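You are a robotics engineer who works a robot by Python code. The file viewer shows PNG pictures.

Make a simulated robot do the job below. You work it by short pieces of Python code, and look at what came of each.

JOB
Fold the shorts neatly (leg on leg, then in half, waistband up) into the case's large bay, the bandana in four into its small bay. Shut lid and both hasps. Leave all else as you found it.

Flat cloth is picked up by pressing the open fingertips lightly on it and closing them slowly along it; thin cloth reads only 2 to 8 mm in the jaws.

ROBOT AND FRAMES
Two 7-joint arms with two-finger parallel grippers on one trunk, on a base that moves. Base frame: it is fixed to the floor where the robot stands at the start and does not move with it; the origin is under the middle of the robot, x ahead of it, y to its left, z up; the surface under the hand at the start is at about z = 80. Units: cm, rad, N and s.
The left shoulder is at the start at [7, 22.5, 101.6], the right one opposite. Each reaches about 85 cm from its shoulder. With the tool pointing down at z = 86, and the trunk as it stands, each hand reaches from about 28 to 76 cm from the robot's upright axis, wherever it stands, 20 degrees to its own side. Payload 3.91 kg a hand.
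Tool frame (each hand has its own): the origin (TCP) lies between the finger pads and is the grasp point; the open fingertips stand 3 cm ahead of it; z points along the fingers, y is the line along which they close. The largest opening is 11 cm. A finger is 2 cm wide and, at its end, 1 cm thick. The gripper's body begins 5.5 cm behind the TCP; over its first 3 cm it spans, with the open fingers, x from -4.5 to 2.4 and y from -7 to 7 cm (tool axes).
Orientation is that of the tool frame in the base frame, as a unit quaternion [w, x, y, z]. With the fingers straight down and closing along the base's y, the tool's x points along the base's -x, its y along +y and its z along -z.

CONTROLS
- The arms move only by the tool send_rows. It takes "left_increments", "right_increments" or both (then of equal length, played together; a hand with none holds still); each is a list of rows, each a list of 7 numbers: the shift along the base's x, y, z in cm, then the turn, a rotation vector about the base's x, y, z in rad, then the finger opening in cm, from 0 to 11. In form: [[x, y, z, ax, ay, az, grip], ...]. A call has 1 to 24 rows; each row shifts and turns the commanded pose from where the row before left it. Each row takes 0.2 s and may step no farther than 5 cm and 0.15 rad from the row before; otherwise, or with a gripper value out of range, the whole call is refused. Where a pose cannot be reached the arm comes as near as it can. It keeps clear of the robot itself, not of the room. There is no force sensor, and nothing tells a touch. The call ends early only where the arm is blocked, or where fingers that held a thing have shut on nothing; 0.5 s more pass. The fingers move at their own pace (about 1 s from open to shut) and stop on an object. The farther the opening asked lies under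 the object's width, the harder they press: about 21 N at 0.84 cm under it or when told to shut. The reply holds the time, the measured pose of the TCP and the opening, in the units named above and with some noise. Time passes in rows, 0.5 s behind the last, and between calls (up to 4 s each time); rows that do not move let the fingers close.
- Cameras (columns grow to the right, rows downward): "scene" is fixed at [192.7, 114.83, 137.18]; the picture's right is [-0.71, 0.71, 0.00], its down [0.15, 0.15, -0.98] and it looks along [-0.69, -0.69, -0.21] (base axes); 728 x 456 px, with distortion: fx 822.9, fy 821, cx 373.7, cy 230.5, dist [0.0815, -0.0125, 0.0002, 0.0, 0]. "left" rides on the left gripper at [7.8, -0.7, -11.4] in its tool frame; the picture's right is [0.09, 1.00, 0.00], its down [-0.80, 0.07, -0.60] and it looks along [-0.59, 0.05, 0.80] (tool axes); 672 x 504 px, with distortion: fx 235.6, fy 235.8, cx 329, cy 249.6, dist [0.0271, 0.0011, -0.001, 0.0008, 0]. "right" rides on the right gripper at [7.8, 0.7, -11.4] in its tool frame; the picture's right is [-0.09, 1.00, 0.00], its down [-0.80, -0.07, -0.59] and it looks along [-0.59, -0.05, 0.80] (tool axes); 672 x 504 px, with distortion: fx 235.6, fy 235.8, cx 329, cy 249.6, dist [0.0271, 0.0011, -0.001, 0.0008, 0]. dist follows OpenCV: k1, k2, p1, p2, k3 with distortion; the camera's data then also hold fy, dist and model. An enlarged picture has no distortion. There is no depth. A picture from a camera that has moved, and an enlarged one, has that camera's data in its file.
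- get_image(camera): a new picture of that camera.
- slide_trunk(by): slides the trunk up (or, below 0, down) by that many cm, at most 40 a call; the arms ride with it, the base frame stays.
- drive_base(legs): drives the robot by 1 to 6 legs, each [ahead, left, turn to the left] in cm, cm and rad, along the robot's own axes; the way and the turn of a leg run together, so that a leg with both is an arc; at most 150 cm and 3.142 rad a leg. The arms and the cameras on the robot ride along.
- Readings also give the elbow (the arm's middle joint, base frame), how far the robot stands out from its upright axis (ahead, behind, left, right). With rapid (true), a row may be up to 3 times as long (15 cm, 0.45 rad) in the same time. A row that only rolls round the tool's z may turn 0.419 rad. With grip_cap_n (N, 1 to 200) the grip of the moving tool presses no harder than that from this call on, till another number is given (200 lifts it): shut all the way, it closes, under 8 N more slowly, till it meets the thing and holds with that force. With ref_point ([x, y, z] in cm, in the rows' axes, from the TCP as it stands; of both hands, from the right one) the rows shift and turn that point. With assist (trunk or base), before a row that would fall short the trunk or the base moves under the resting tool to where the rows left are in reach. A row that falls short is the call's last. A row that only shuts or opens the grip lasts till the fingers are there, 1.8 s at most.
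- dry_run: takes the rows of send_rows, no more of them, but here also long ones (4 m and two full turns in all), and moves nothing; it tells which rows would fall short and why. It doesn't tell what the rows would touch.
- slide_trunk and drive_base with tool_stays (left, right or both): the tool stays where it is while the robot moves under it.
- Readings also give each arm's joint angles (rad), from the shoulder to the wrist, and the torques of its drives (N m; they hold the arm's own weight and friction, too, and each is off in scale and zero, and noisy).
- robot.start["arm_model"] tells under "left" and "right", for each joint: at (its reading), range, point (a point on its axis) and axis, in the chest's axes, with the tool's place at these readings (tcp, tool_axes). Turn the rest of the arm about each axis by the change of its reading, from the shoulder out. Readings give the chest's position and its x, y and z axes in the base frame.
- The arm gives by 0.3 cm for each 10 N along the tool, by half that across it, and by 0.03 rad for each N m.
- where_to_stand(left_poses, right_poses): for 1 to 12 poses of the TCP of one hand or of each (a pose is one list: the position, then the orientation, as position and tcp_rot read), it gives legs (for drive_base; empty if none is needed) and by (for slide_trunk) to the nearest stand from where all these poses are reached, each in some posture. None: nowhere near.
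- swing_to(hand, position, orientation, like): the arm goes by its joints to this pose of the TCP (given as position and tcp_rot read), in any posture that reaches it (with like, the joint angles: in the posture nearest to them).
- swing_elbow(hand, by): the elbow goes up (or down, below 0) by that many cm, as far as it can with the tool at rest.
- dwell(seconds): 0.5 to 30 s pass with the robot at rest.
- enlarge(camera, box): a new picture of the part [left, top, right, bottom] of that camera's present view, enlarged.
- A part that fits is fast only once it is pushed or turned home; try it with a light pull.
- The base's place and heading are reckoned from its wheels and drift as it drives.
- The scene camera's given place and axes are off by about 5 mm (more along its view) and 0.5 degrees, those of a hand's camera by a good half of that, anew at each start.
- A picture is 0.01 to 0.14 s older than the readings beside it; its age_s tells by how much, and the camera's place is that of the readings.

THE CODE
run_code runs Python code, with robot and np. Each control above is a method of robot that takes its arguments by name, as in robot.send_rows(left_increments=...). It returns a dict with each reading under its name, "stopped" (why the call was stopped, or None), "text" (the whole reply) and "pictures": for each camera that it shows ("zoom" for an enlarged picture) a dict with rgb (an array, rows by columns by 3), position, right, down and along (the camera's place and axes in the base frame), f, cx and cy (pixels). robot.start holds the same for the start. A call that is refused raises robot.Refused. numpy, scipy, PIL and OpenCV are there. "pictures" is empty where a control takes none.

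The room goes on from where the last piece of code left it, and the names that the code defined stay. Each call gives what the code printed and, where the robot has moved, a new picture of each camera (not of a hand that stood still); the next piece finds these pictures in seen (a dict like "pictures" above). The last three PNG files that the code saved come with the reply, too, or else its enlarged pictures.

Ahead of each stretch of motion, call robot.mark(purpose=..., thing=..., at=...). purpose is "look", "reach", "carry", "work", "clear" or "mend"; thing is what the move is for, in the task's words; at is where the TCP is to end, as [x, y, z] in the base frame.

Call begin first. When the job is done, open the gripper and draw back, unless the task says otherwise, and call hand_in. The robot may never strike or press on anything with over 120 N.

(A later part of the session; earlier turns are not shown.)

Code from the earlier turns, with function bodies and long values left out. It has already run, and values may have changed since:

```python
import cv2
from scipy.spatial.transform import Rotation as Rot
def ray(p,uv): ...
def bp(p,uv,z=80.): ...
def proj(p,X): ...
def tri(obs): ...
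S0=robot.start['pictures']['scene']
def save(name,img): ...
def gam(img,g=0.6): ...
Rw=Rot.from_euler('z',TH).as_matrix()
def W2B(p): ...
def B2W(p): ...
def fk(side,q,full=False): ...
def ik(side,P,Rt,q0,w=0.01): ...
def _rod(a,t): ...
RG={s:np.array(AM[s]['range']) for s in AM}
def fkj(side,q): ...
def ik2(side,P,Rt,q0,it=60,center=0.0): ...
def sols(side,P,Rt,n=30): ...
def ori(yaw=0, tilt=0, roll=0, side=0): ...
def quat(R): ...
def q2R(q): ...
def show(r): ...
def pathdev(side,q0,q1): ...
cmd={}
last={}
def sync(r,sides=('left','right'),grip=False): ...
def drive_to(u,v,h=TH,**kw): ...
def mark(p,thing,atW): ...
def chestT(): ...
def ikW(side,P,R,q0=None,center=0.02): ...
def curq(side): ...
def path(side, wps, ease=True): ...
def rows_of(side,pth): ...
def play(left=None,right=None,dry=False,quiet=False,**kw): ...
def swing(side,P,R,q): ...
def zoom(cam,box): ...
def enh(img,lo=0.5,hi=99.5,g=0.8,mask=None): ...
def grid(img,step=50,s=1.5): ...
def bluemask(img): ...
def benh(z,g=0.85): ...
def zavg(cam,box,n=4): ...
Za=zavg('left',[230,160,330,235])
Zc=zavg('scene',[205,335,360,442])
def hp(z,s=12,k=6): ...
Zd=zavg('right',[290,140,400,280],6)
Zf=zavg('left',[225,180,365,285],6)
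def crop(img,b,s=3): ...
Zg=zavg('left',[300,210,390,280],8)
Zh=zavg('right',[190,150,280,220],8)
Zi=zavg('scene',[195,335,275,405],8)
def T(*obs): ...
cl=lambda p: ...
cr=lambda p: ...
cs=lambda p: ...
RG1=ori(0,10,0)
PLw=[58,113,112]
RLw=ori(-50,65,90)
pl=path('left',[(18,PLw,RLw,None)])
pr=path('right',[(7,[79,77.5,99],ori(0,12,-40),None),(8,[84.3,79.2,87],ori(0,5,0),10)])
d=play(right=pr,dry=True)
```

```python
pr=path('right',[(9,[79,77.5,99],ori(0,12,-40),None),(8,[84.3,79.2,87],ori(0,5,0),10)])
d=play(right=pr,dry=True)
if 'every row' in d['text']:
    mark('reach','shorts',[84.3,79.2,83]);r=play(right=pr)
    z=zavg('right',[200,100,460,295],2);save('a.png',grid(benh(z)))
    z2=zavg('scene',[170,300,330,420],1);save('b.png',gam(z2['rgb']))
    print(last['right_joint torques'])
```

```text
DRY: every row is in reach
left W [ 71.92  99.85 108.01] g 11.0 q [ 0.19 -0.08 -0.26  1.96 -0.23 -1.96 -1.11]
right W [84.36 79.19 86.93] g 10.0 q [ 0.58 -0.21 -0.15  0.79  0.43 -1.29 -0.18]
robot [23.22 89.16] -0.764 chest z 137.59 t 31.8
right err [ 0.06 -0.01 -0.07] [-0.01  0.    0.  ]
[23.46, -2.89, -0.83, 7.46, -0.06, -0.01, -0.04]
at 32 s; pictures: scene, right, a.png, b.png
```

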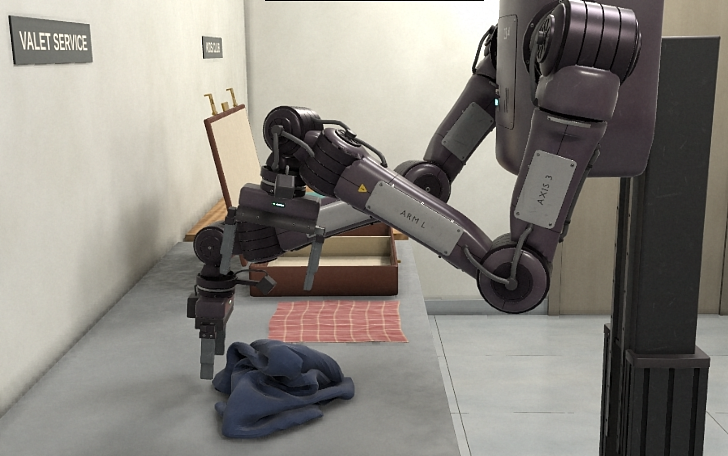

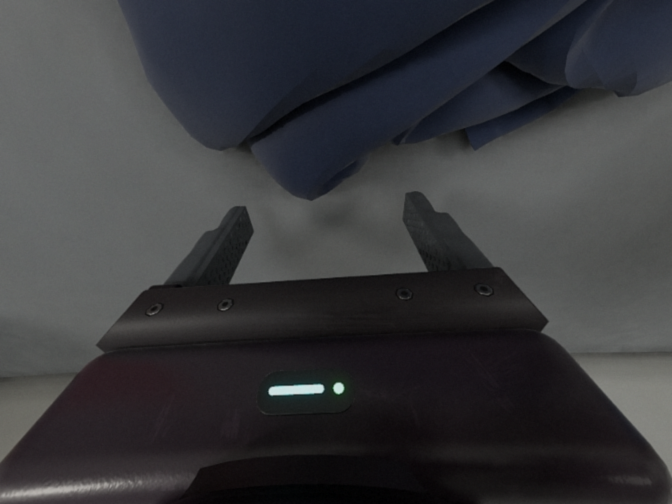

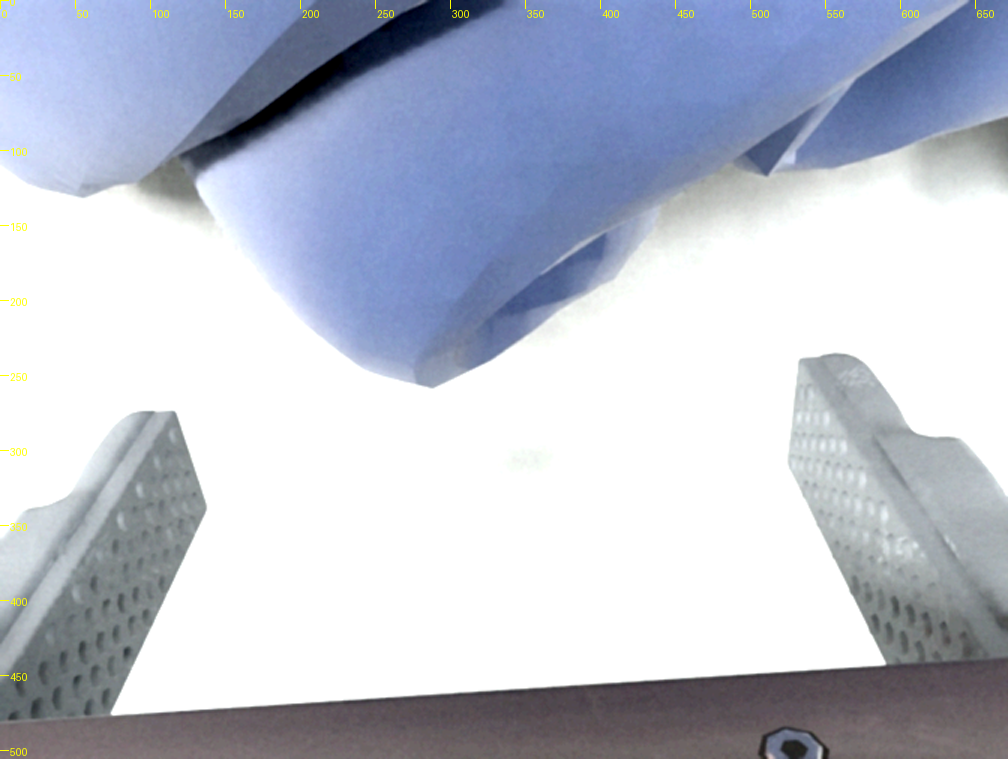

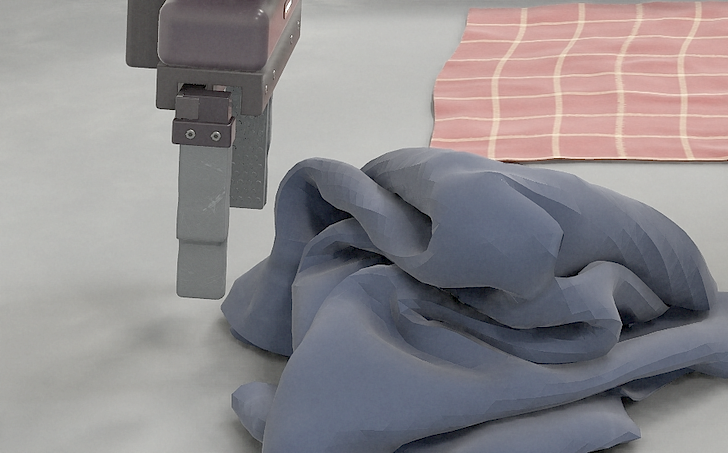

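```python
def toolW(side): return B2W(last[side+'_position']),Rw.T@q2R(last[side+'_tcp_rot'])
def tips(side,off=0):
    P,R=toolW(side);g=last[side+'_gripper_width']/2+off
    return np.array([P+R@np.array([x,y,3]) for y in(-g,g) for x in(1,-1)])
print('hand cam pred',proj(z,W2B(tips('right'))),'obs (117,273),(137,338),(533,238),(526,308)')
print('scene pred outer faces',proj(z2,W2B(tips('right',1))),'obs near (226,298),(178,297)')
print('scene pred inner faces',proj(z2,W2B(tips('right',0))),'obs far (266,208)')
print(z['position'],z['along'],B2W(z['position']))
ZL=zavg('left',[280,190,440,295],2);save('a.png',grid(gam(ZL['rgb'])))
print('left cam pred',proj(ZL,W2B(tips('right',1))),proj(ZL,W2B(tips('right',0))))
zs=zavg('scene',[200,180,350,300],1);save('b.png',grid(gam(zs['rgb'])))
print('scene pred left',proj(zs,W2B(tips('left',0))),proj(zs,W2B(tips('left',1))))
print(T((z,(287,257)),(ZL,proj(ZL,bp(Zg,[cl((457,375))],80))[0])))
```

```text
hand cam pred [[134.96 285.06]
 [154.75 348.83]
 [520.32 254.07]
 [513.59 322.01]] obs (117,273),(137,338),(533,238),(526,308)
scene pred outer faces [[279.47 190.55]
 [237.94 187.59]
 [238.95 287.07]
 [193.9  283.92]] obs near (226,298),(178,297)
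scene pred inner faces [[276.33 198.02]
 [234.54 195.04]
 [242.59 278.41]
 [197.85 275.28]] obs far (266,208)
[109.89   5.62  97.77] [ 0.44 -0.49 -0.75] [75.46 80.08 97.77]
left cam pred [[284.86 402.51]
 [322.82 401.52]
 [320.2  202.28]
 [363.97 202.51]] [[287.43 387.96]
 [325.81 387.04]
 [316.83 221.39]
 [360.04 221.48]]
scene pred left [[485.22 401.13]
 [488.31 387.13]
 [203.23 344.69]
 [210.9  331.53]] [[510.7  406.23]
 [513.38 392.16]
 [177.44 339.53]
 [185.52 326.44]]
(array([86.09, 77.57, 78.79]), [0.11, 0.11])
at 32 s; pictures: a.png, b.png
```

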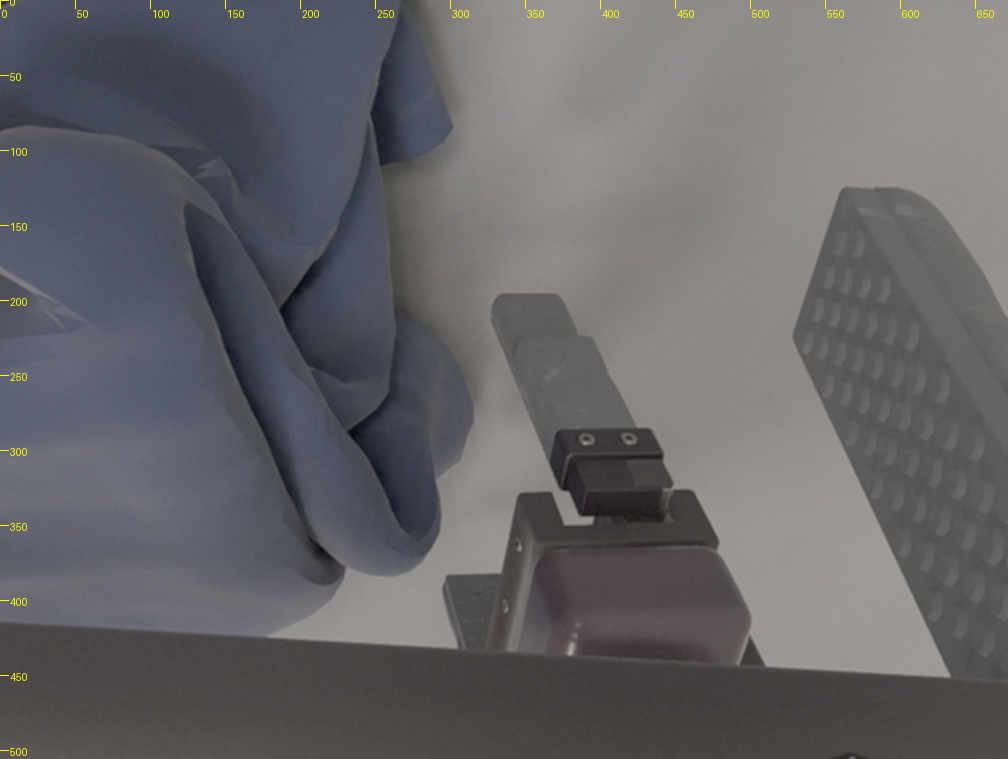

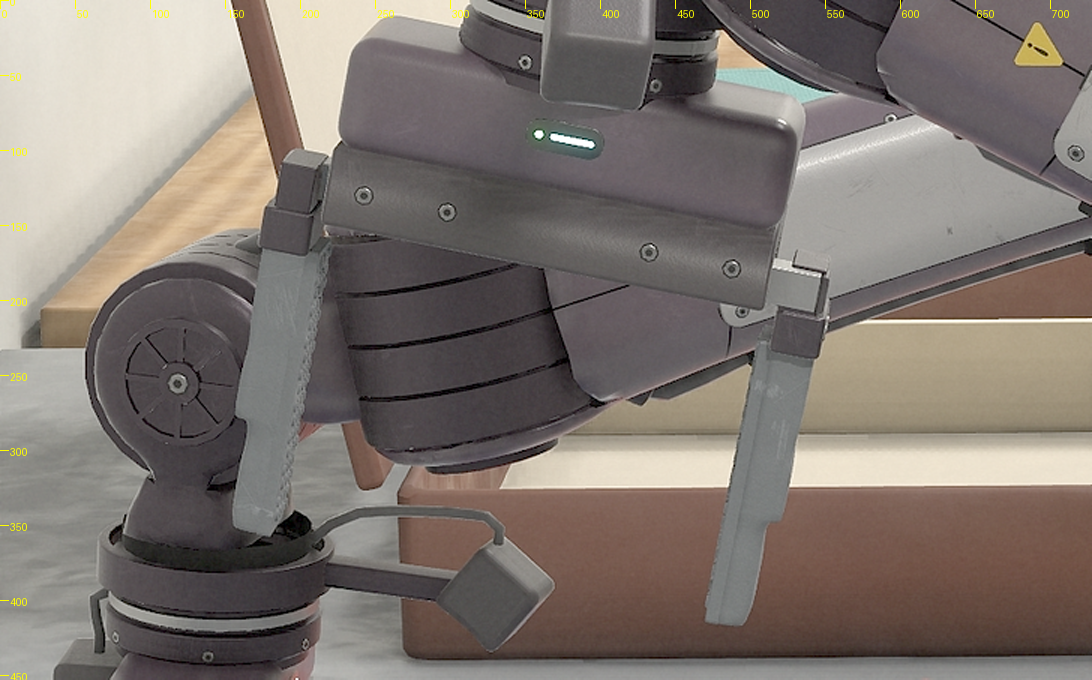

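```python
r=play(right=path('right',[(4,[83.0,79.0,83.0],ori(0,3,0),10)]))
print(last['right_joint torques'])
z2=zavg('scene',[180,330,300,410],1);save('b.png',gam(z2['rgb']))
ZL=zavg('left',[290,205,400,288],2);save('a.png',grid(gam(ZL['rgb'])))
```

```text
left W [ 71.91  99.85 108.02] g 11.0 q [ 0.19 -0.08 -0.26  1.96 -0.23 -1.96 -1.11]
right W [83.08 79.01 82.97] g 10.0 q [ 0.61 -0.21 -0.09  0.64  0.37 -1.2  -0.15]
robot [23.22 89.16] -0.764 chest z 137.59 t 32.9
right err [ 0.08  0.01 -0.03] [-0.  0.  0.]
[24.09, -3.07, -1.04, 7.22, 0.04, -0.01, -0.05]
at 33 s; pictures: scene, right, b.png, a.png
```

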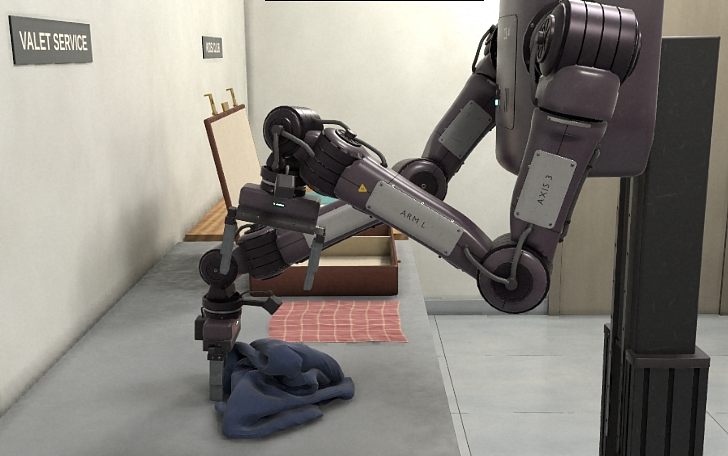

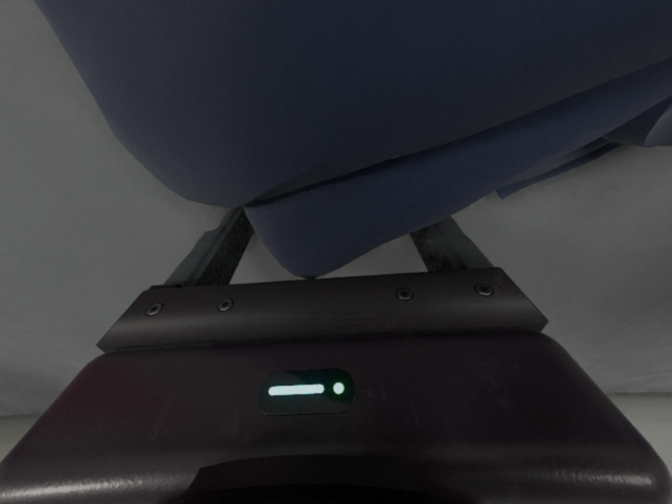

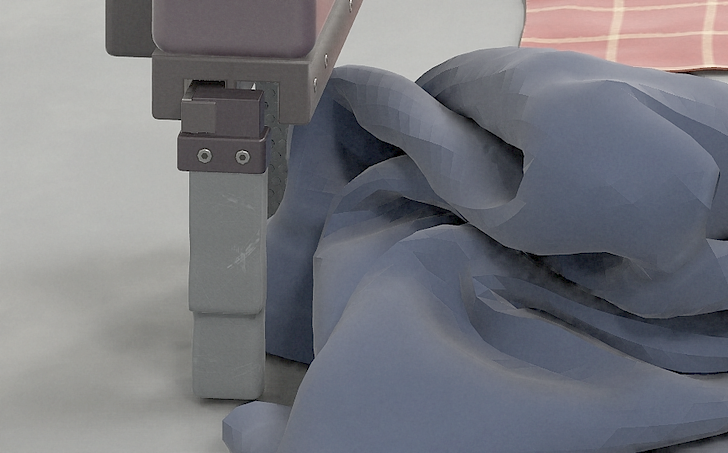

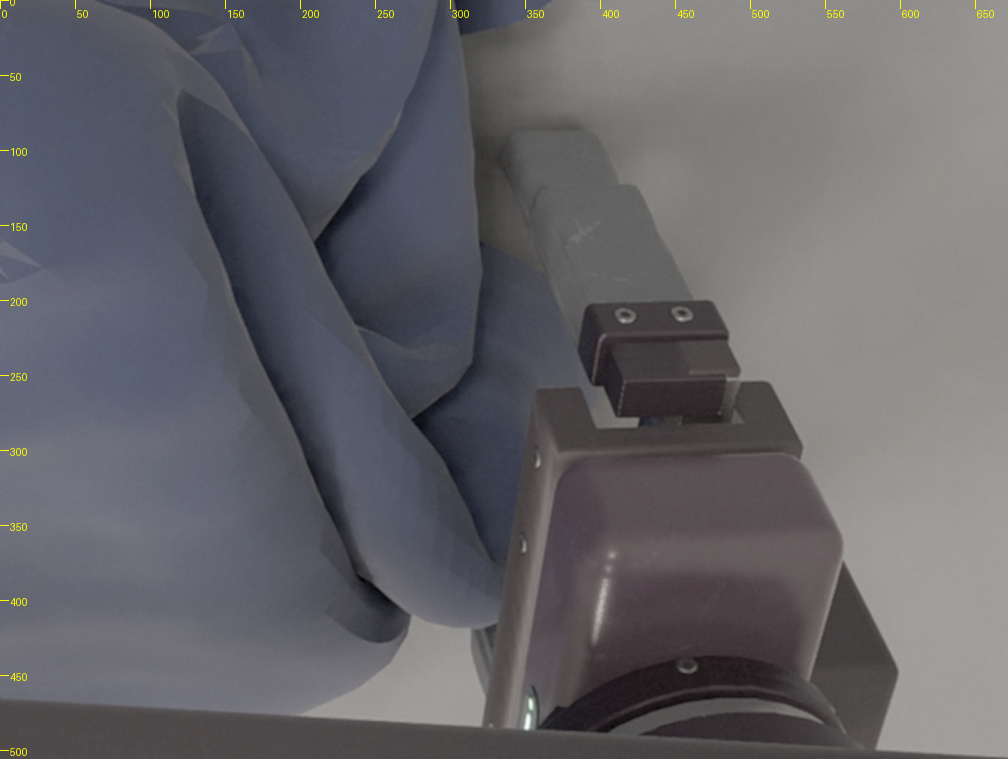

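```python
r=play(right=path('right',[(1,[82.9,79.0,82.65],None,10)]))
print(last['right_joint torques'])
def closing(side,gs,dz=0):
    P,R,g=cmd[side];return [(P+np.array([0,0,dz*(i+1)/len(gs)]),R,gg) for i,gg in enumerate(gs)]
zt=B2W(last['right_position'])[2]
r=play(right=closing('right',[8.5,7,5.5,4,3,2,1,0,0],dz=max(0,zt-82.65-0.1)))
print(last['right_joint torques'])
z2=zavg('scene',[180,330,300,410],1);save('b.png',gam(z2['rgb']))
```

```text
left W [ 71.8   99.85 108.05] g 11.0 q [ 0.19 -0.08 -0.26  1.96 -0.23 -1.96 -1.11]
right W [83.05 78.96 82.91] g 9.97 q [ 0.61 -0.21 -0.09  0.63  0.37 -1.19 -0.15]
robot [23.22 89.16] -0.764 chest z 137.61 t 33.8
right err [ 0.15 -0.04  0.26] [-0.  0.  0.]
[19.87, -2.95, -0.44, 4.59, -0.11, 0.17, -0.01]
left W [ 71.89  99.86 108.02] g 11.0 q [ 0.19 -0.08 -0.26  1.96 -0.23 -1.96 -1.11]
right W [83.02 78.94 82.9 ] g 0.82 q [ 0.61 -0.21 -0.09  0.64  0.37 -1.2  -0.15]
robot [23.22 89.16] -0.764 chest z 137.59 t 47.0
right err [ 0.12 -0.06  0.09] [-0.    0.01 -0.  ]
[21.37, -3.0, -0.76, 5.39, -0.03, 0.0, -0.05]
at 47 s; pictures: scene, right, b.png
```

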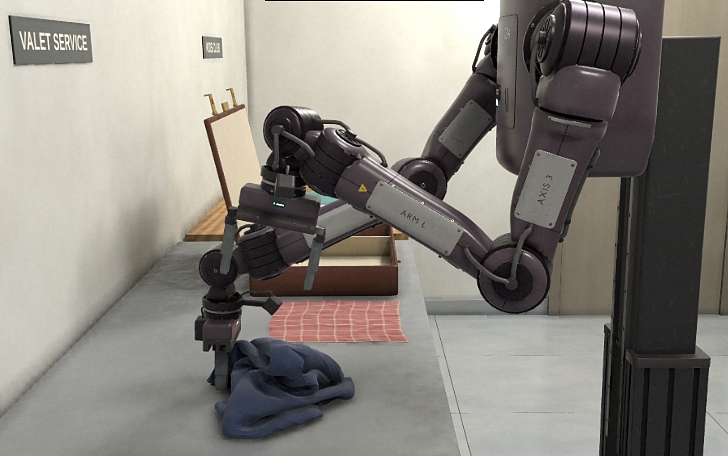

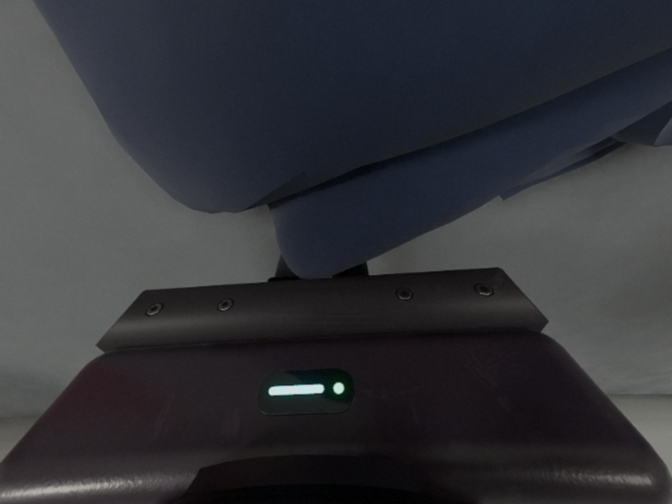

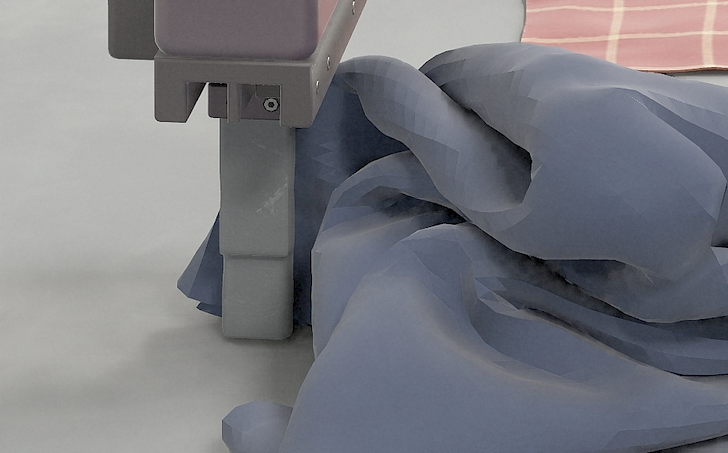

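```python
ZT=79.88
pr=path('right',[(7,[81,82,98],ori(0,22,0),None),(9,[79,84,119],ori(0,52,0),None),(8,[78,84,136],ori(0,80,0),None)])
d=play(right=pr,dry=True)
for PLw,RLw in (([64,114,110],ori(-45,80,90)),([66,116,112],ori(-40,85,90)),([66,120,112],ori(-45,85,90)),([62,116,104],ori(-45,80,90)),([64,116,110],ori(-30,80,90))):
    print(PLw,ikW('left',PLw,RLw,curq('left')))
    pl=path('left',[(16,PLw,RLw,None)])
    d=play(left=pl,right=pr,dry=True)
```

```text
DRY: every row is in reach
[64, 114, 110] (array([-0.64,  0.54,  0.47,  2.12, -0.84,  0.31, -1.07]), np.float64(2.276443714085238e-05))
DRY: left hand would fall short: row 7, 8, 9, 10, 11, 12, 13, 14, 15, 16 (row 7: the arm would meet the robot's body; short by 1.2 cm and 0.105 rad; another posture of the arm reaches the last pose; with assist the robot looks for a place from which the rows are in reach)
[66, 116, 112] (array([-0.6 ,  0.49,  0.5 ,  2.1 , -0.79,  0.33, -1.05]), np.float64(1.9969818759484495e-05))
DRY: left hand would fall short: row 7, 8, 9, 10, 11, 12, 13, 14, 15, 16 (row 7: the arm would meet the robot's body; short by 1.4 cm and 0.122 rad; another posture of the arm reaches the last pose; with assist the robot looks for a place from which the rows are in reach)
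[66, 120, 112] (array([-0.6 ,  0.65,  0.54,  1.97, -0.83,  0.52, -1.02]), np.float64(1.8553359825859013e-05))
DRY: left hand would fall short: row 7, 8, 9, 10, 11, 12, 13, 14, 15, 16 (row 7: the arm would meet the robot's body; short by 1.7 cm and 0.122 rad; another posture of the arm reaches the last pose; with assist the robot looks for a place from which the rows are in reach)
[62, 116, 104] (array([-0.65,  0.49,  0.44,  1.95, -0.9 ,  0.41, -1.27]), np.float64(1.7452598100144933e-05))
DRY: left hand would fall short: row 6, 7, 8, 9, 10, 11, 12, 13, 14, 15, 16 (row 6: the arm would meet the robot's body; short by 0.6 cm and 0.052 rad; another posture of the arm reaches the last pose; with assist the robot looks for a place from which the rows are in reach)
[64, 116, 110] (array([-0.69,  0.29,  0.53,  2.22, -0.78,  0.13, -1.12]), np.float64(2.1787697618211055e-05))
DRY: left hand would fall short: row 7, 8, 9, 10, 11, 12, 13, 14, 15, 16 (row 7: the arm would meet the robot's body; short by 0.7 cm and 0.052 rad; another posture of the arm reaches the last pose; with assist the robot looks for a place from which the rows are in reach)
at 47 s; pictures: scene
```

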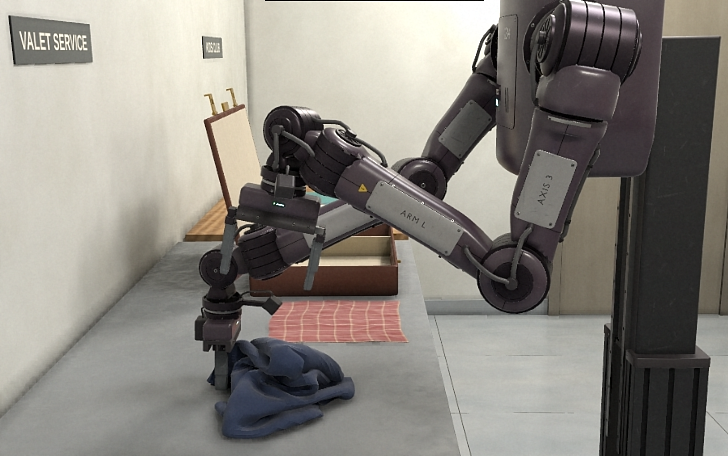

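```python
PLw,RLw=[63,115,110],ori(-45,82,90)
ql,e=ikW('left',PLw,RLw,[-0.5,0.7,0.3,2.1,-0.8,0.2,-0.9],center=0);print(ql,e,pathdev('left',curq('left'),ql)[:2])
mark('reach','shorts',PLw);r=swing('left',PLw,RLw,ql)
mark('carry','shorts',[78,84,136])
r=play(right=pr)
```

```text
[-0.73  0.6   0.47  2.12 -0.73  0.41 -1.06] 7.748473966462816e-05 (np.float64(11.946623756672889), np.float64(6.65642012404215))
left W [ 63.01 115.   110.01] g 11.0 q [-0.74  0.61  0.47  2.12 -0.72  0.41 -1.05]
right W [82.98 79.01 82.9 ] g 0.8 q [ 0.62 -0.21 -0.09  0.62  0.37 -1.19 -0.15]
robot [23.22 89.16] -0.764 chest z 137.62 t 51.2
left W [ 63.03 114.98 110.  ] g 11.0 q [-0.74  0.61  0.47  2.12 -0.72  0.41 -1.05]
right W [ 78.08  84.03 135.92] g 0.78 q [ 1.28  0.64 -1.4   2.2   0.67 -1.55  0.76]
robot [23.22 89.16] -0.764 chest z 137.59 t 57.0
right err [ 0.08  0.03 -0.08] [-0.01  0.01 -0.  ]
at 57 s; pictures: scene, right, left
```

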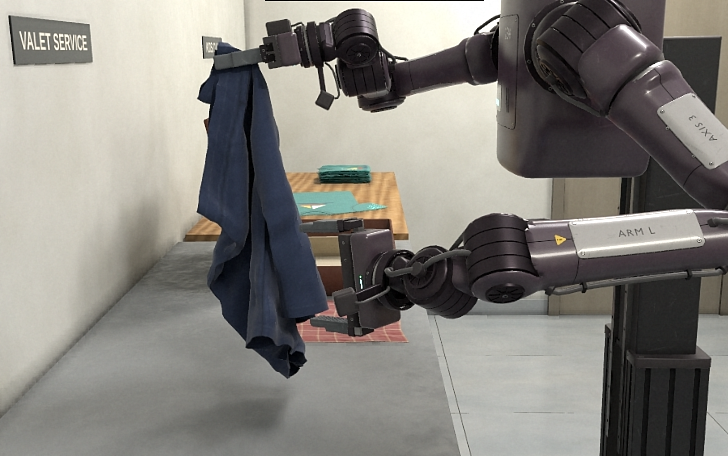

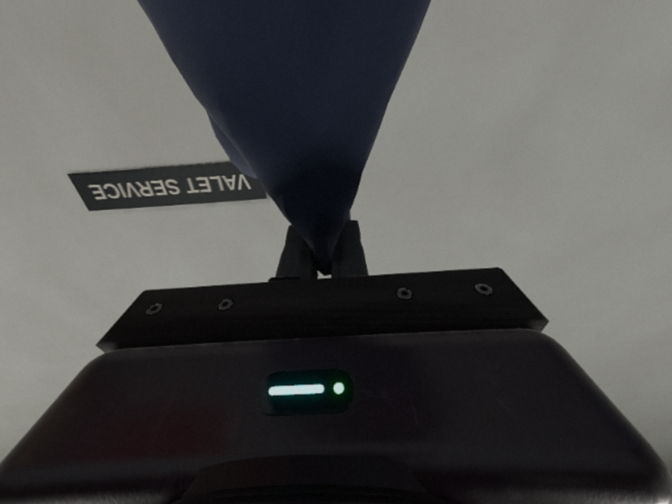

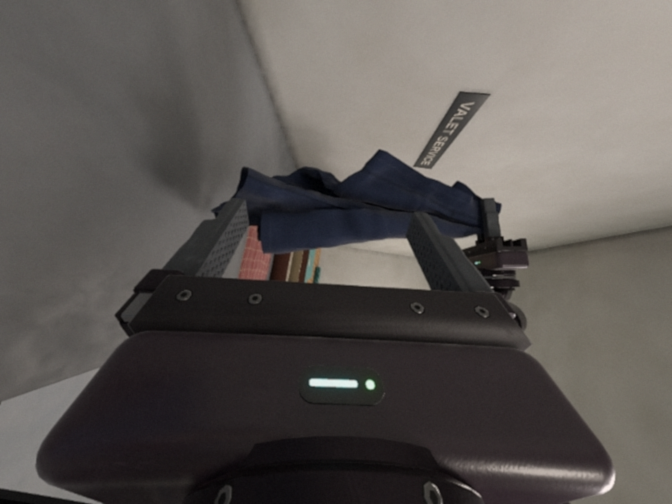

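```python
def lum(z,g=0.7,hi=99.7):
    m=bluemask(z['rgb']);return enh(cv2.GaussianBlur(z['rgb'],(0,0),0.6),0.3,hi,g,m if m.sum()>200 else None)
def tall(cam,x0,x1,y0,y1,n,avg=3):
    h=(y1-y0)/n;return [zavg(cam,[x0,y0+i*h,x1,y0+(i+1)*h],avg) for i in range(n)]
H1=zavg('scene',[170,35,360,155],3);H2=zavg('scene',[170,150,360,270],3);H3=zavg('scene',[170,265,360,385],3)
save('a.png',np.vstack([gam(h['rgb'],0.55) for h in (H1,H2,H3)]))
H4=zavg('left',[345,135,515,265],4);H5=zavg('left',[205,135,375,265],4)
save('b.png',np.rot90(np.hstack([gam(H5['rgb'],0.55),gam(H4['rgb'],0.55)])))
```

```text
at 62 s; pictures: a.png, b.png
```

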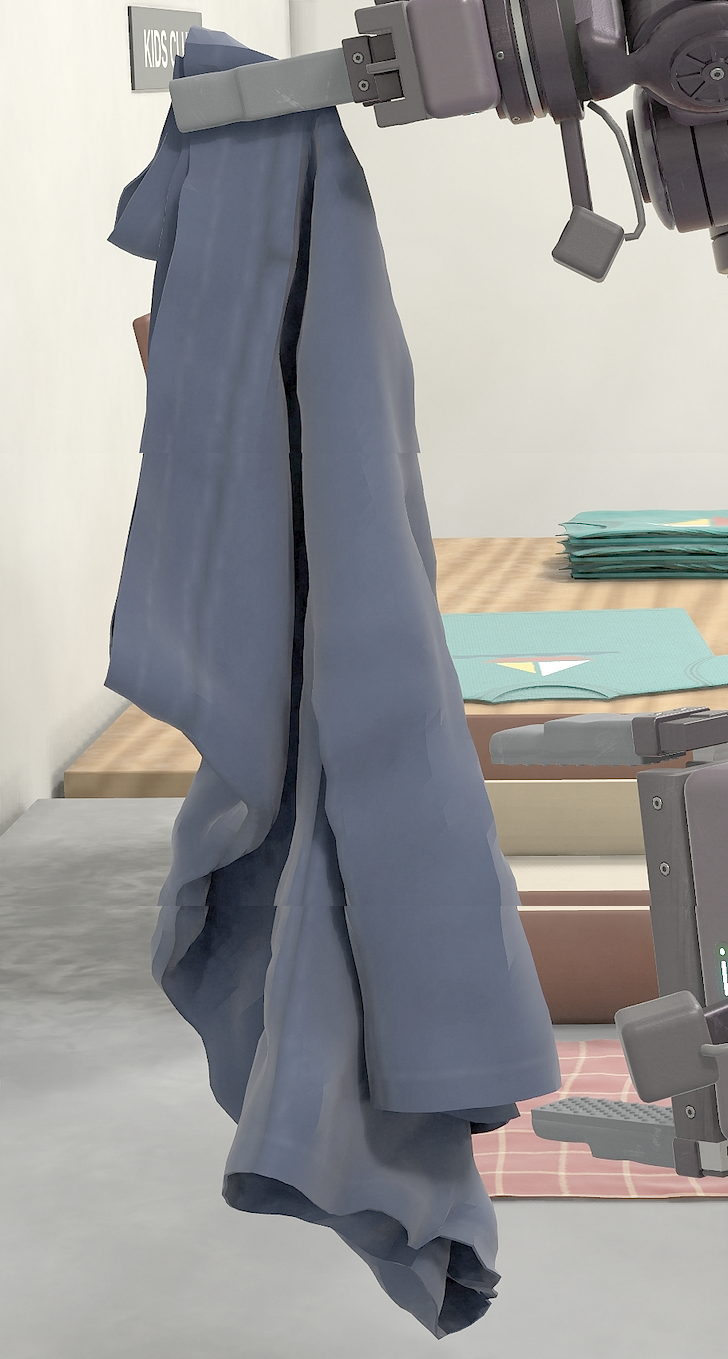

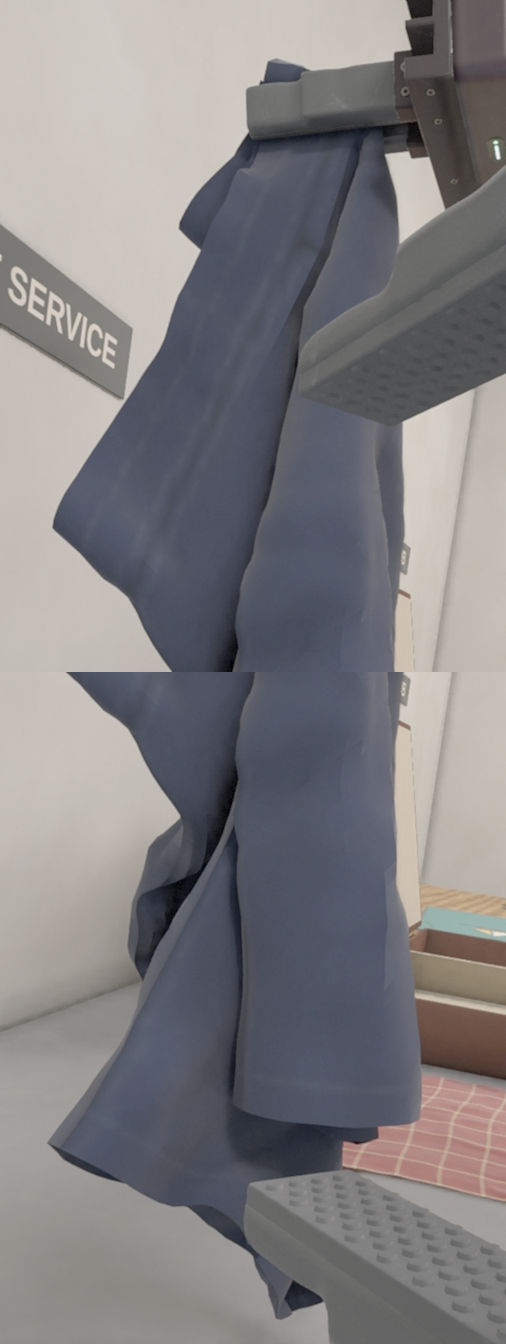

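```python
SOFF=np.array([-0.65,0,0.5])   # scene camera's offset in the work frame, from the fingertips
def fix(p):
    p=dict(p)
    if np.linalg.norm(np.array(p['position'])-S0['position'])<1: p['position']=np.array(p['position'])+W2B(SOFF)
    return p
def T(*obs):
    X,e=tri([(fix(p),uv) for p,uv in obs]);return B2W(X),e
def lb(x,y):
    X=1343-y;return (H4,(X-672,x)) if X>=672 else (H5,(X,x))
def sm(x,y): return ((H1,H2,H3)[int(y//453)],(x,y%453))
for n,a,b in (('A',(105,685),(53,525)),('seamA',(195,745),(130,595)),('seamA2',(247,810),(182,820)),('B',(108,240),(180,229)),('hem1a',(372,1108),(235,1108)),('hem1b',(560,1090),(420,1118)),('hem2a',(223,1185),(49,1143)),('low',(440,1338),(282,1318)),('tip',(178,132),(250,138))):
    print(n,T(sm(*a),lb(*b)))
print(tips('right',1))
```

```text
A (array([ 83.54,  93.27, 114.12]), [0.02, 0.02])
seamA (array([ 80.03,  92.88, 111.66]), [0.13, 0.13])
seamA2 (array([ 78.6 ,  89.71, 108.08]), [0.01, 0.01])
B (array([ 84.44,  84.26, 130.42]), [0.1, 0.1])
hem1a (array([73.44, 92.06, 96.64]), [0.03, 0.03])
hem1b (array([65.75, 90.5 , 97.08]), [0.18, 0.18])
hem2a (array([79.11, 96.34, 95.11]), [0.25, 0.25])
low (array([71.65, 85.39, 83.83]), [0.23, 0.23])
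tip (array([ 81.29,  84.54, 134.87]), [0.08, 0.08])
[[ 80.85  82.63 134.41]
 [ 81.21  82.64 136.38]
 [ 80.85  85.41 134.39]
 [ 81.21  85.42 136.36]]
at 62 s; pictures: none, as the robot has not moved
```

```python
def unit(v): v=np.array(v,float);return v/np.linalg.norm(v)
def frame(z,y):
    z=unit(z);y=unit(np.array(y,float)-np.dot(y,z)*z);return np.array([np.cross(y,z),y,z]).T
def Rz(d): return Rot.from_euler('z',d,degrees=True).as_matrix()
def margin(side,q): return np.min(np.minimum(q-RG[side][:,0],RG[side][:,1]-q))
A0=np.array([83.5,93.3,114.1]);P0=cmd['right'][0].copy()
for psi,PRn in ((70,[76,84,135]),(80,[74,84,134]),(90,[72,84,134]),(80,[72,88,134])):
    Rr=ori(psi,80,0);q,e=ikW('right',PRn,Rr,curq('right'))
    A=np.array(PRn)+Rz(psi)@(A0-P0)
    print(psi,PRn,'R',q,round(e,2),'A',A)
    for yaw in (-55,-65,-75):
        for roll in (0,-20,20):
            Rl=ori(yaw,78,roll);ql,e=ikW('left',A,Rl,curq('left'));print('    ',yaw,roll,ql,round(e,2),round(margin('left',ql),2),Rl[:,1])
    d=play(right=path('right',[(16,PRn,Rr,None)]),dry=True)
```

```text
70 [76, 84, 135] R [ 0.8   0.83 -0.45  1.97 -0.88  0.22  1.25] 0.0 A [ 69.14  92.35 113.1 ]
     -55 0 [-0.07  0.6  -0.33  2.14 -0.57 -0.16  0.61] 0.0 0.37 [ 0.82  0.57 -0.  ]
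     -55 -20 [-0.08  0.58 -0.31  2.14 -0.6  -0.17  0.95] 0.0 0.37 [ 0.73  0.6  -0.33]
     -55 20 [-0.06  0.63 -0.35  2.15 -0.54 -0.16  0.28] 0.0 0.37 [0.81 0.48 0.33]
     -65 0 [ 0.08  0.71 -0.39  2.06 -0.67  0.03  0.68] 0.0 0.46 [0.91 0.42 0.  ]
     -65 -20 [ 0.07  0.69 -0.38  2.06 -0.69  0.02  1.02] 0.0 0.46 [ 0.82  0.46 -0.33]
     -65 20 [ 0.1   0.73 -0.42  2.06 -0.64  0.03  0.35] 0.0 0.45 [0.88 0.33 0.33]
     -75 0 [ 0.26  0.78 -0.52  1.95 -0.73  0.22  0.71] 0.0 0.56 [ 0.97  0.26 -0.  ]
     -75 -20 [ 0.26  0.77 -0.51  1.95 -0.75  0.22  1.05] 0.0 0.56 [ 0.89  0.31 -0.33]
     -75 20 [ 0.28  0.8  -0.54  1.96 -0.71  0.23  0.37] 0.0 0.56 [0.93 0.17 0.33]
DRY: every row is in reach
80 [74, 84, 134] R [ 0.89  0.92 -0.61  1.93 -0.81  0.45  1.21] 0.0 A [ 65.8   91.03 112.1 ]
     -55 0 [-0.19  0.58 -0.34  2.21 -0.53 -0.19  0.52] 0.0 0.3 [ 0.82  0.57 -0.  ]
     -55 -20 [-0.2   0.55 -0.32  2.21 -0.55 -0.2   0.86] 0.0 0.3 [ 0.73  0.6  -0.33]
     -55 20 [-0.18  0.61 -0.36  2.21 -0.5  -0.19  0.19] 0.0 0.3 [0.81 0.48 0.33]
     -65 0 [-0.04  0.68 -0.38  2.14 -0.64 -0.02  0.62] 0.0 0.38 [0.91 0.42 0.  ]
     -65 -20 [-0.05  0.66 -0.36  2.13 -0.66 -0.03  0.96] 0.0 0.38 [ 0.82  0.46 -0.33]
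     -65 20 [-0.03  0.71 -0.4   2.14 -0.61 -0.01  0.28] 0.0 0.38 [0.88 0.33 0.33]
     -75 0 [ 0.14  0.77 -0.49  2.04 -0.71  0.16  0.67] 0.0 0.47 [ 0.97  0.26 -0.  ]
     -75 -20 [ 0.13  0.76 -0.48  2.04 -0.73  0.16  1.01] 0.0 0.47 [ 0.89  0.31 -0.33]
     -75 20 [ 0.15  0.79 -0.51  2.04 -0.69  0.17  0.33] 0.0 0.47 [0.93 0.17 0.33]
DRY: every row is in reach
90 [72, 84, 134] R [ 1.03  0.97 -0.78  1.88 -0.78  0.67  1.18] 0.0 A [ 62.7  89.5 112.1]
     -55 0 [-0.28  0.56 -0.37  2.28 -0.47 -0.23  0.45] 0.0 0.23 [ 0.82  0.57 -0.  ]
     -55 -20 [-0.29  0.54 -0.35  2.28 -0.49 -0.24  0.79] 0.0 0.23 [ 0.73  0.6  -0.33]
     -55 20 [-0.27  0.59 -0.39  2.28 -0.44 -0.23  0.11] 0.0 0.23 [0.81 0.48 0.33]
     -65 0 [-0.13  0.66 -0.39  2.22 -0.61 -0.08  0.57] 0.0 0.3 [0.91 0.42 0.  ]
     -65 -20 [-0.14  0.65 -0.37  2.21 -0.63 -0.09  0.91] 0.0 0.3 [ 0.82  0.46 -0.33]
     -65 20 [-0.12  0.69 -0.41  2.22 -0.58 -0.08  0.23] 0.0 0.3 [0.88 0.33 0.33]
     -75 0 [ 0.05  0.76 -0.48  2.13 -0.69  0.1   0.64] 0.0 0.38 [ 0.97  0.26 -0.  ]
     -75 -20 [ 0.04  0.74 -0.46  2.13 -0.71  0.09  0.98] 0.0 0.38 [ 0.89  0.31 -0.33]
     -75 20 [ 0.06  0.77 -0.49  2.13 -0.67  0.1   0.3 ] 0.0 0.38 [0.93 0.17 0.33]
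DRY: every row is in reach
80 [72, 88, 134] R [ 0.87  0.84 -0.6   2.   -0.82  0.32  1.25] 0.0 A [ 63.8   95.03 112.1 ]
     -55 0 [-0.35  0.65 -0.17  2.28 -0.56 -0.09  0.55] 0.0 0.23 [ 0.82  0.57 -0.  ]
     -55 -20 [-0.35  0.63 -0.16  2.28 -0.58 -0.09  0.89] 0.0 0.23 [ 0.73  0.6  -0.33]
     -55 20 [-0.34  0.68 -0.19  2.28 -0.53 -0.08  0.21] 0.0 0.23 [0.81 0.48 0.33]
     -65 0 [-0.2   0.77 -0.22  2.2  -0.66  0.08  0.63] 0.0 0.31 [0.91 0.42 0.  ]
     -65 -20 [-0.21  0.75 -0.21  2.2  -0.68  0.08  0.97] 0.0 0.31 [ 0.82  0.46 -0.33]
     -65 20 [-0.2   0.79 -0.24  2.2  -0.63  0.09  0.29] 0.0 0.31 [0.88 0.33 0.33]
     -75 0 [-0.01  0.88 -0.35  2.11 -0.71  0.26  0.66] 0.0 0.41 [ 0.97  0.26 -0.  ]
     -75 -20 [-0.02  0.87 -0.34  2.11 -0.73  0.26  1.01] 0.0 0.41 [ 0.89  0.31 -0.33]
     -75 20 [-0.    0.9  -0.37  2.11 -0.69  0.27  0.32] 0.0 0.4 [0.93 0.17 0.33]
DRY: every row is in reach
at 62 s; pictures: scene
```

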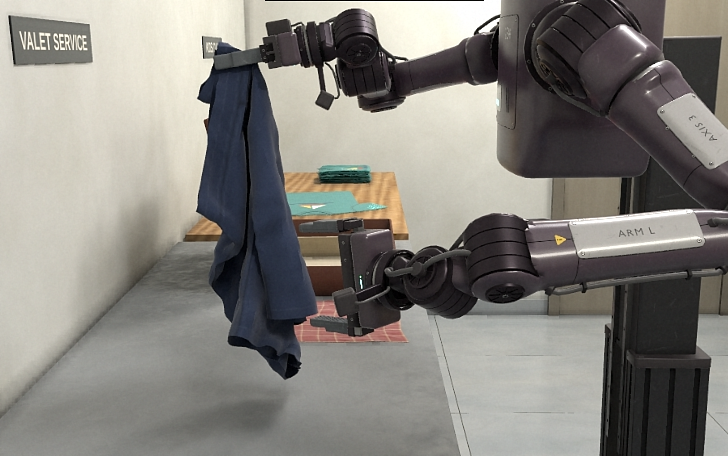

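```python
pr=path('right',[(18,[78,84,135],ori(80,80,0),None)])
pl=path('left',[(18,[60,108,113],ori(-62,82,12),8)])
d=play(left=pl,right=pr,dry=True)
if 'every row' in d['text']:
    mark('reach','shorts',[60,108,113]);r=play(left=pl,right=pr)
```

```text
DRY: every row is in reach
left W [ 60.   107.97 113.01] g 8.0 q [-0.59  0.58  0.45  2.2  -1.05  0.43  0.28]
right W [ 78.03  83.98 134.95] g 0.67 q [ 0.86  0.59 -0.31  1.71 -1.23  0.29  1.  ]
robot [23.22 89.16] -0.764 chest z 137.61 t 67.5
left err [-0.   -0.03  0.01] [-0.01 -0.    0.  ]
right err [ 0.03 -0.02 -0.05] [-0. -0. -0.]
at 68 s; pictures: scene, right, left
```

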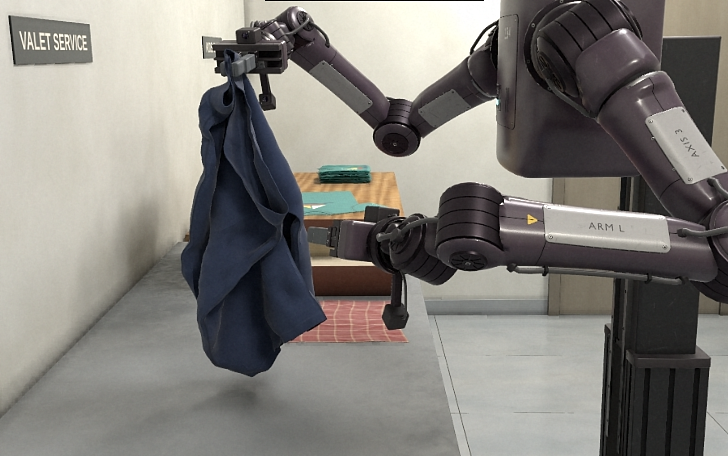

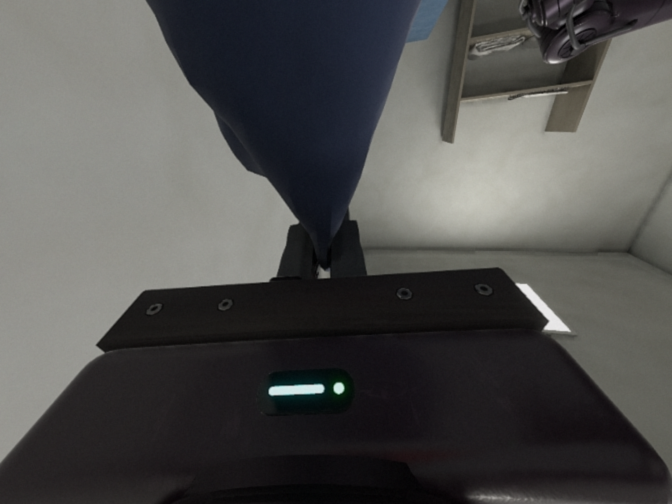

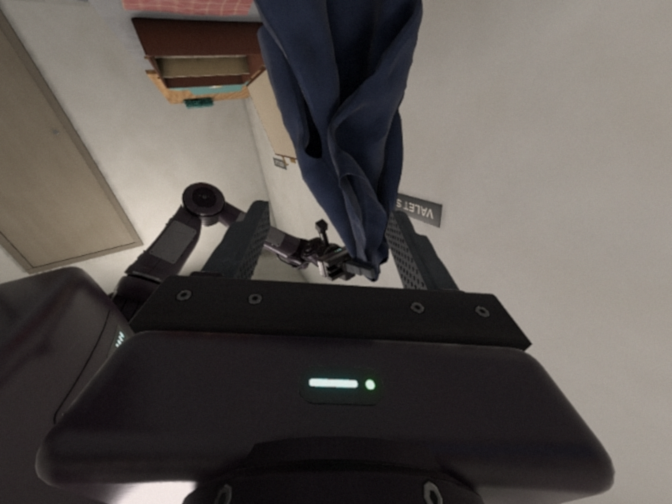

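```python
def rot180(img): return np.asarray(img)[::-1,::-1]
G1=zavg('scene',[160,50,350,170],2);G2=zavg('scene',[160,165,350,285],2)
save('a.png',grid(np.vstack([gam(h['rgb'],0.55) for h in (G1,G2)]),s=1.2))
G3=zavg('left',[230,30,460,290],2)
save('b.png',grid(gam(G3['rgb'],0.55),s=1.6))
print(G3['rgb'].shape)
```

```text
(506, 672, 3)
at 70 s; pictures: a.png, b.png
```

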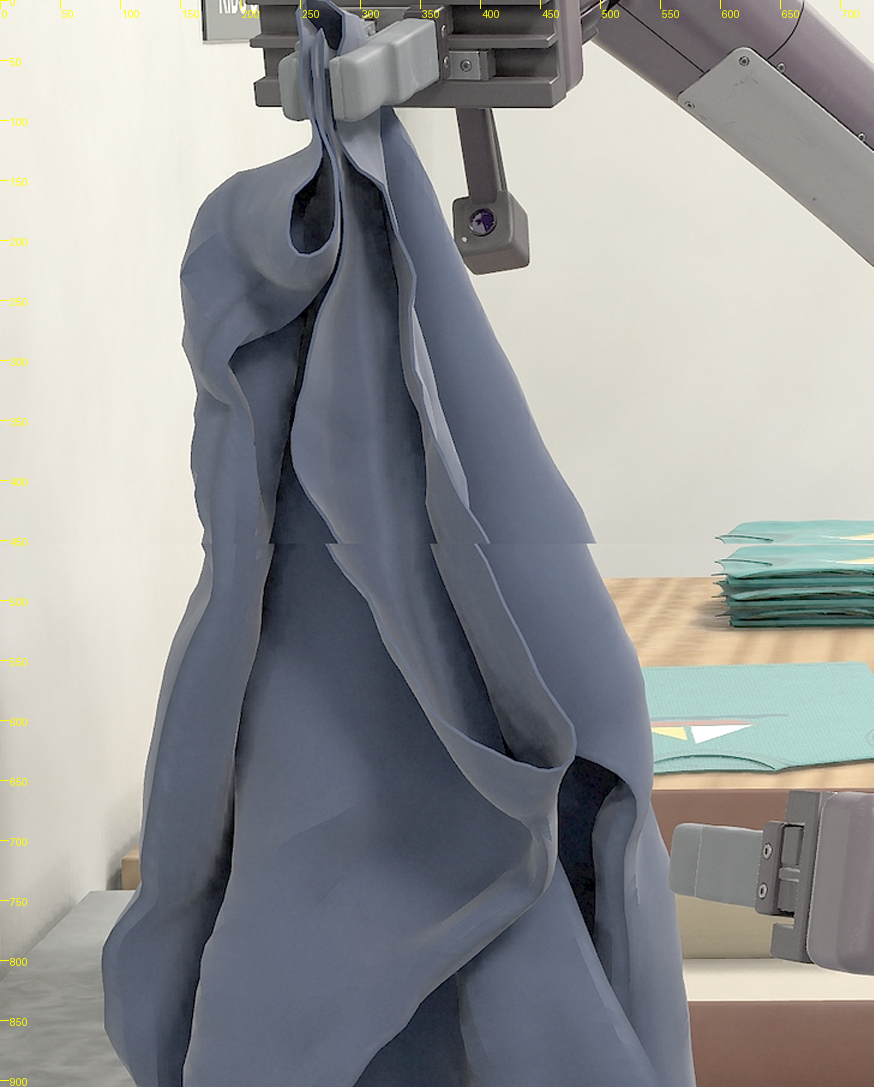

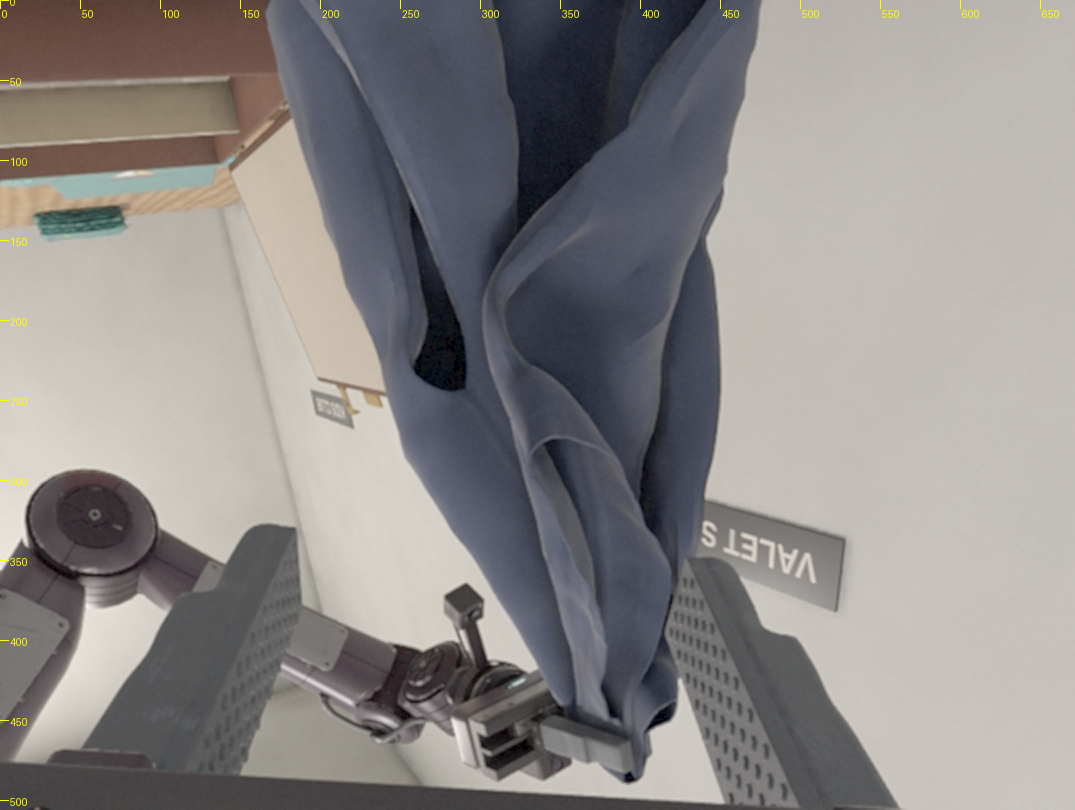

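```python
Ga=zoom('scene',[225,175,345,250]);Gb=zoom('left',[295,125,405,208])
save('a.png',grid(lum(Ga,0.8)));save('b.png',grid(lum(Gb,0.8)))
```

```text
at 70 s; pictures: a.png, b.png
```

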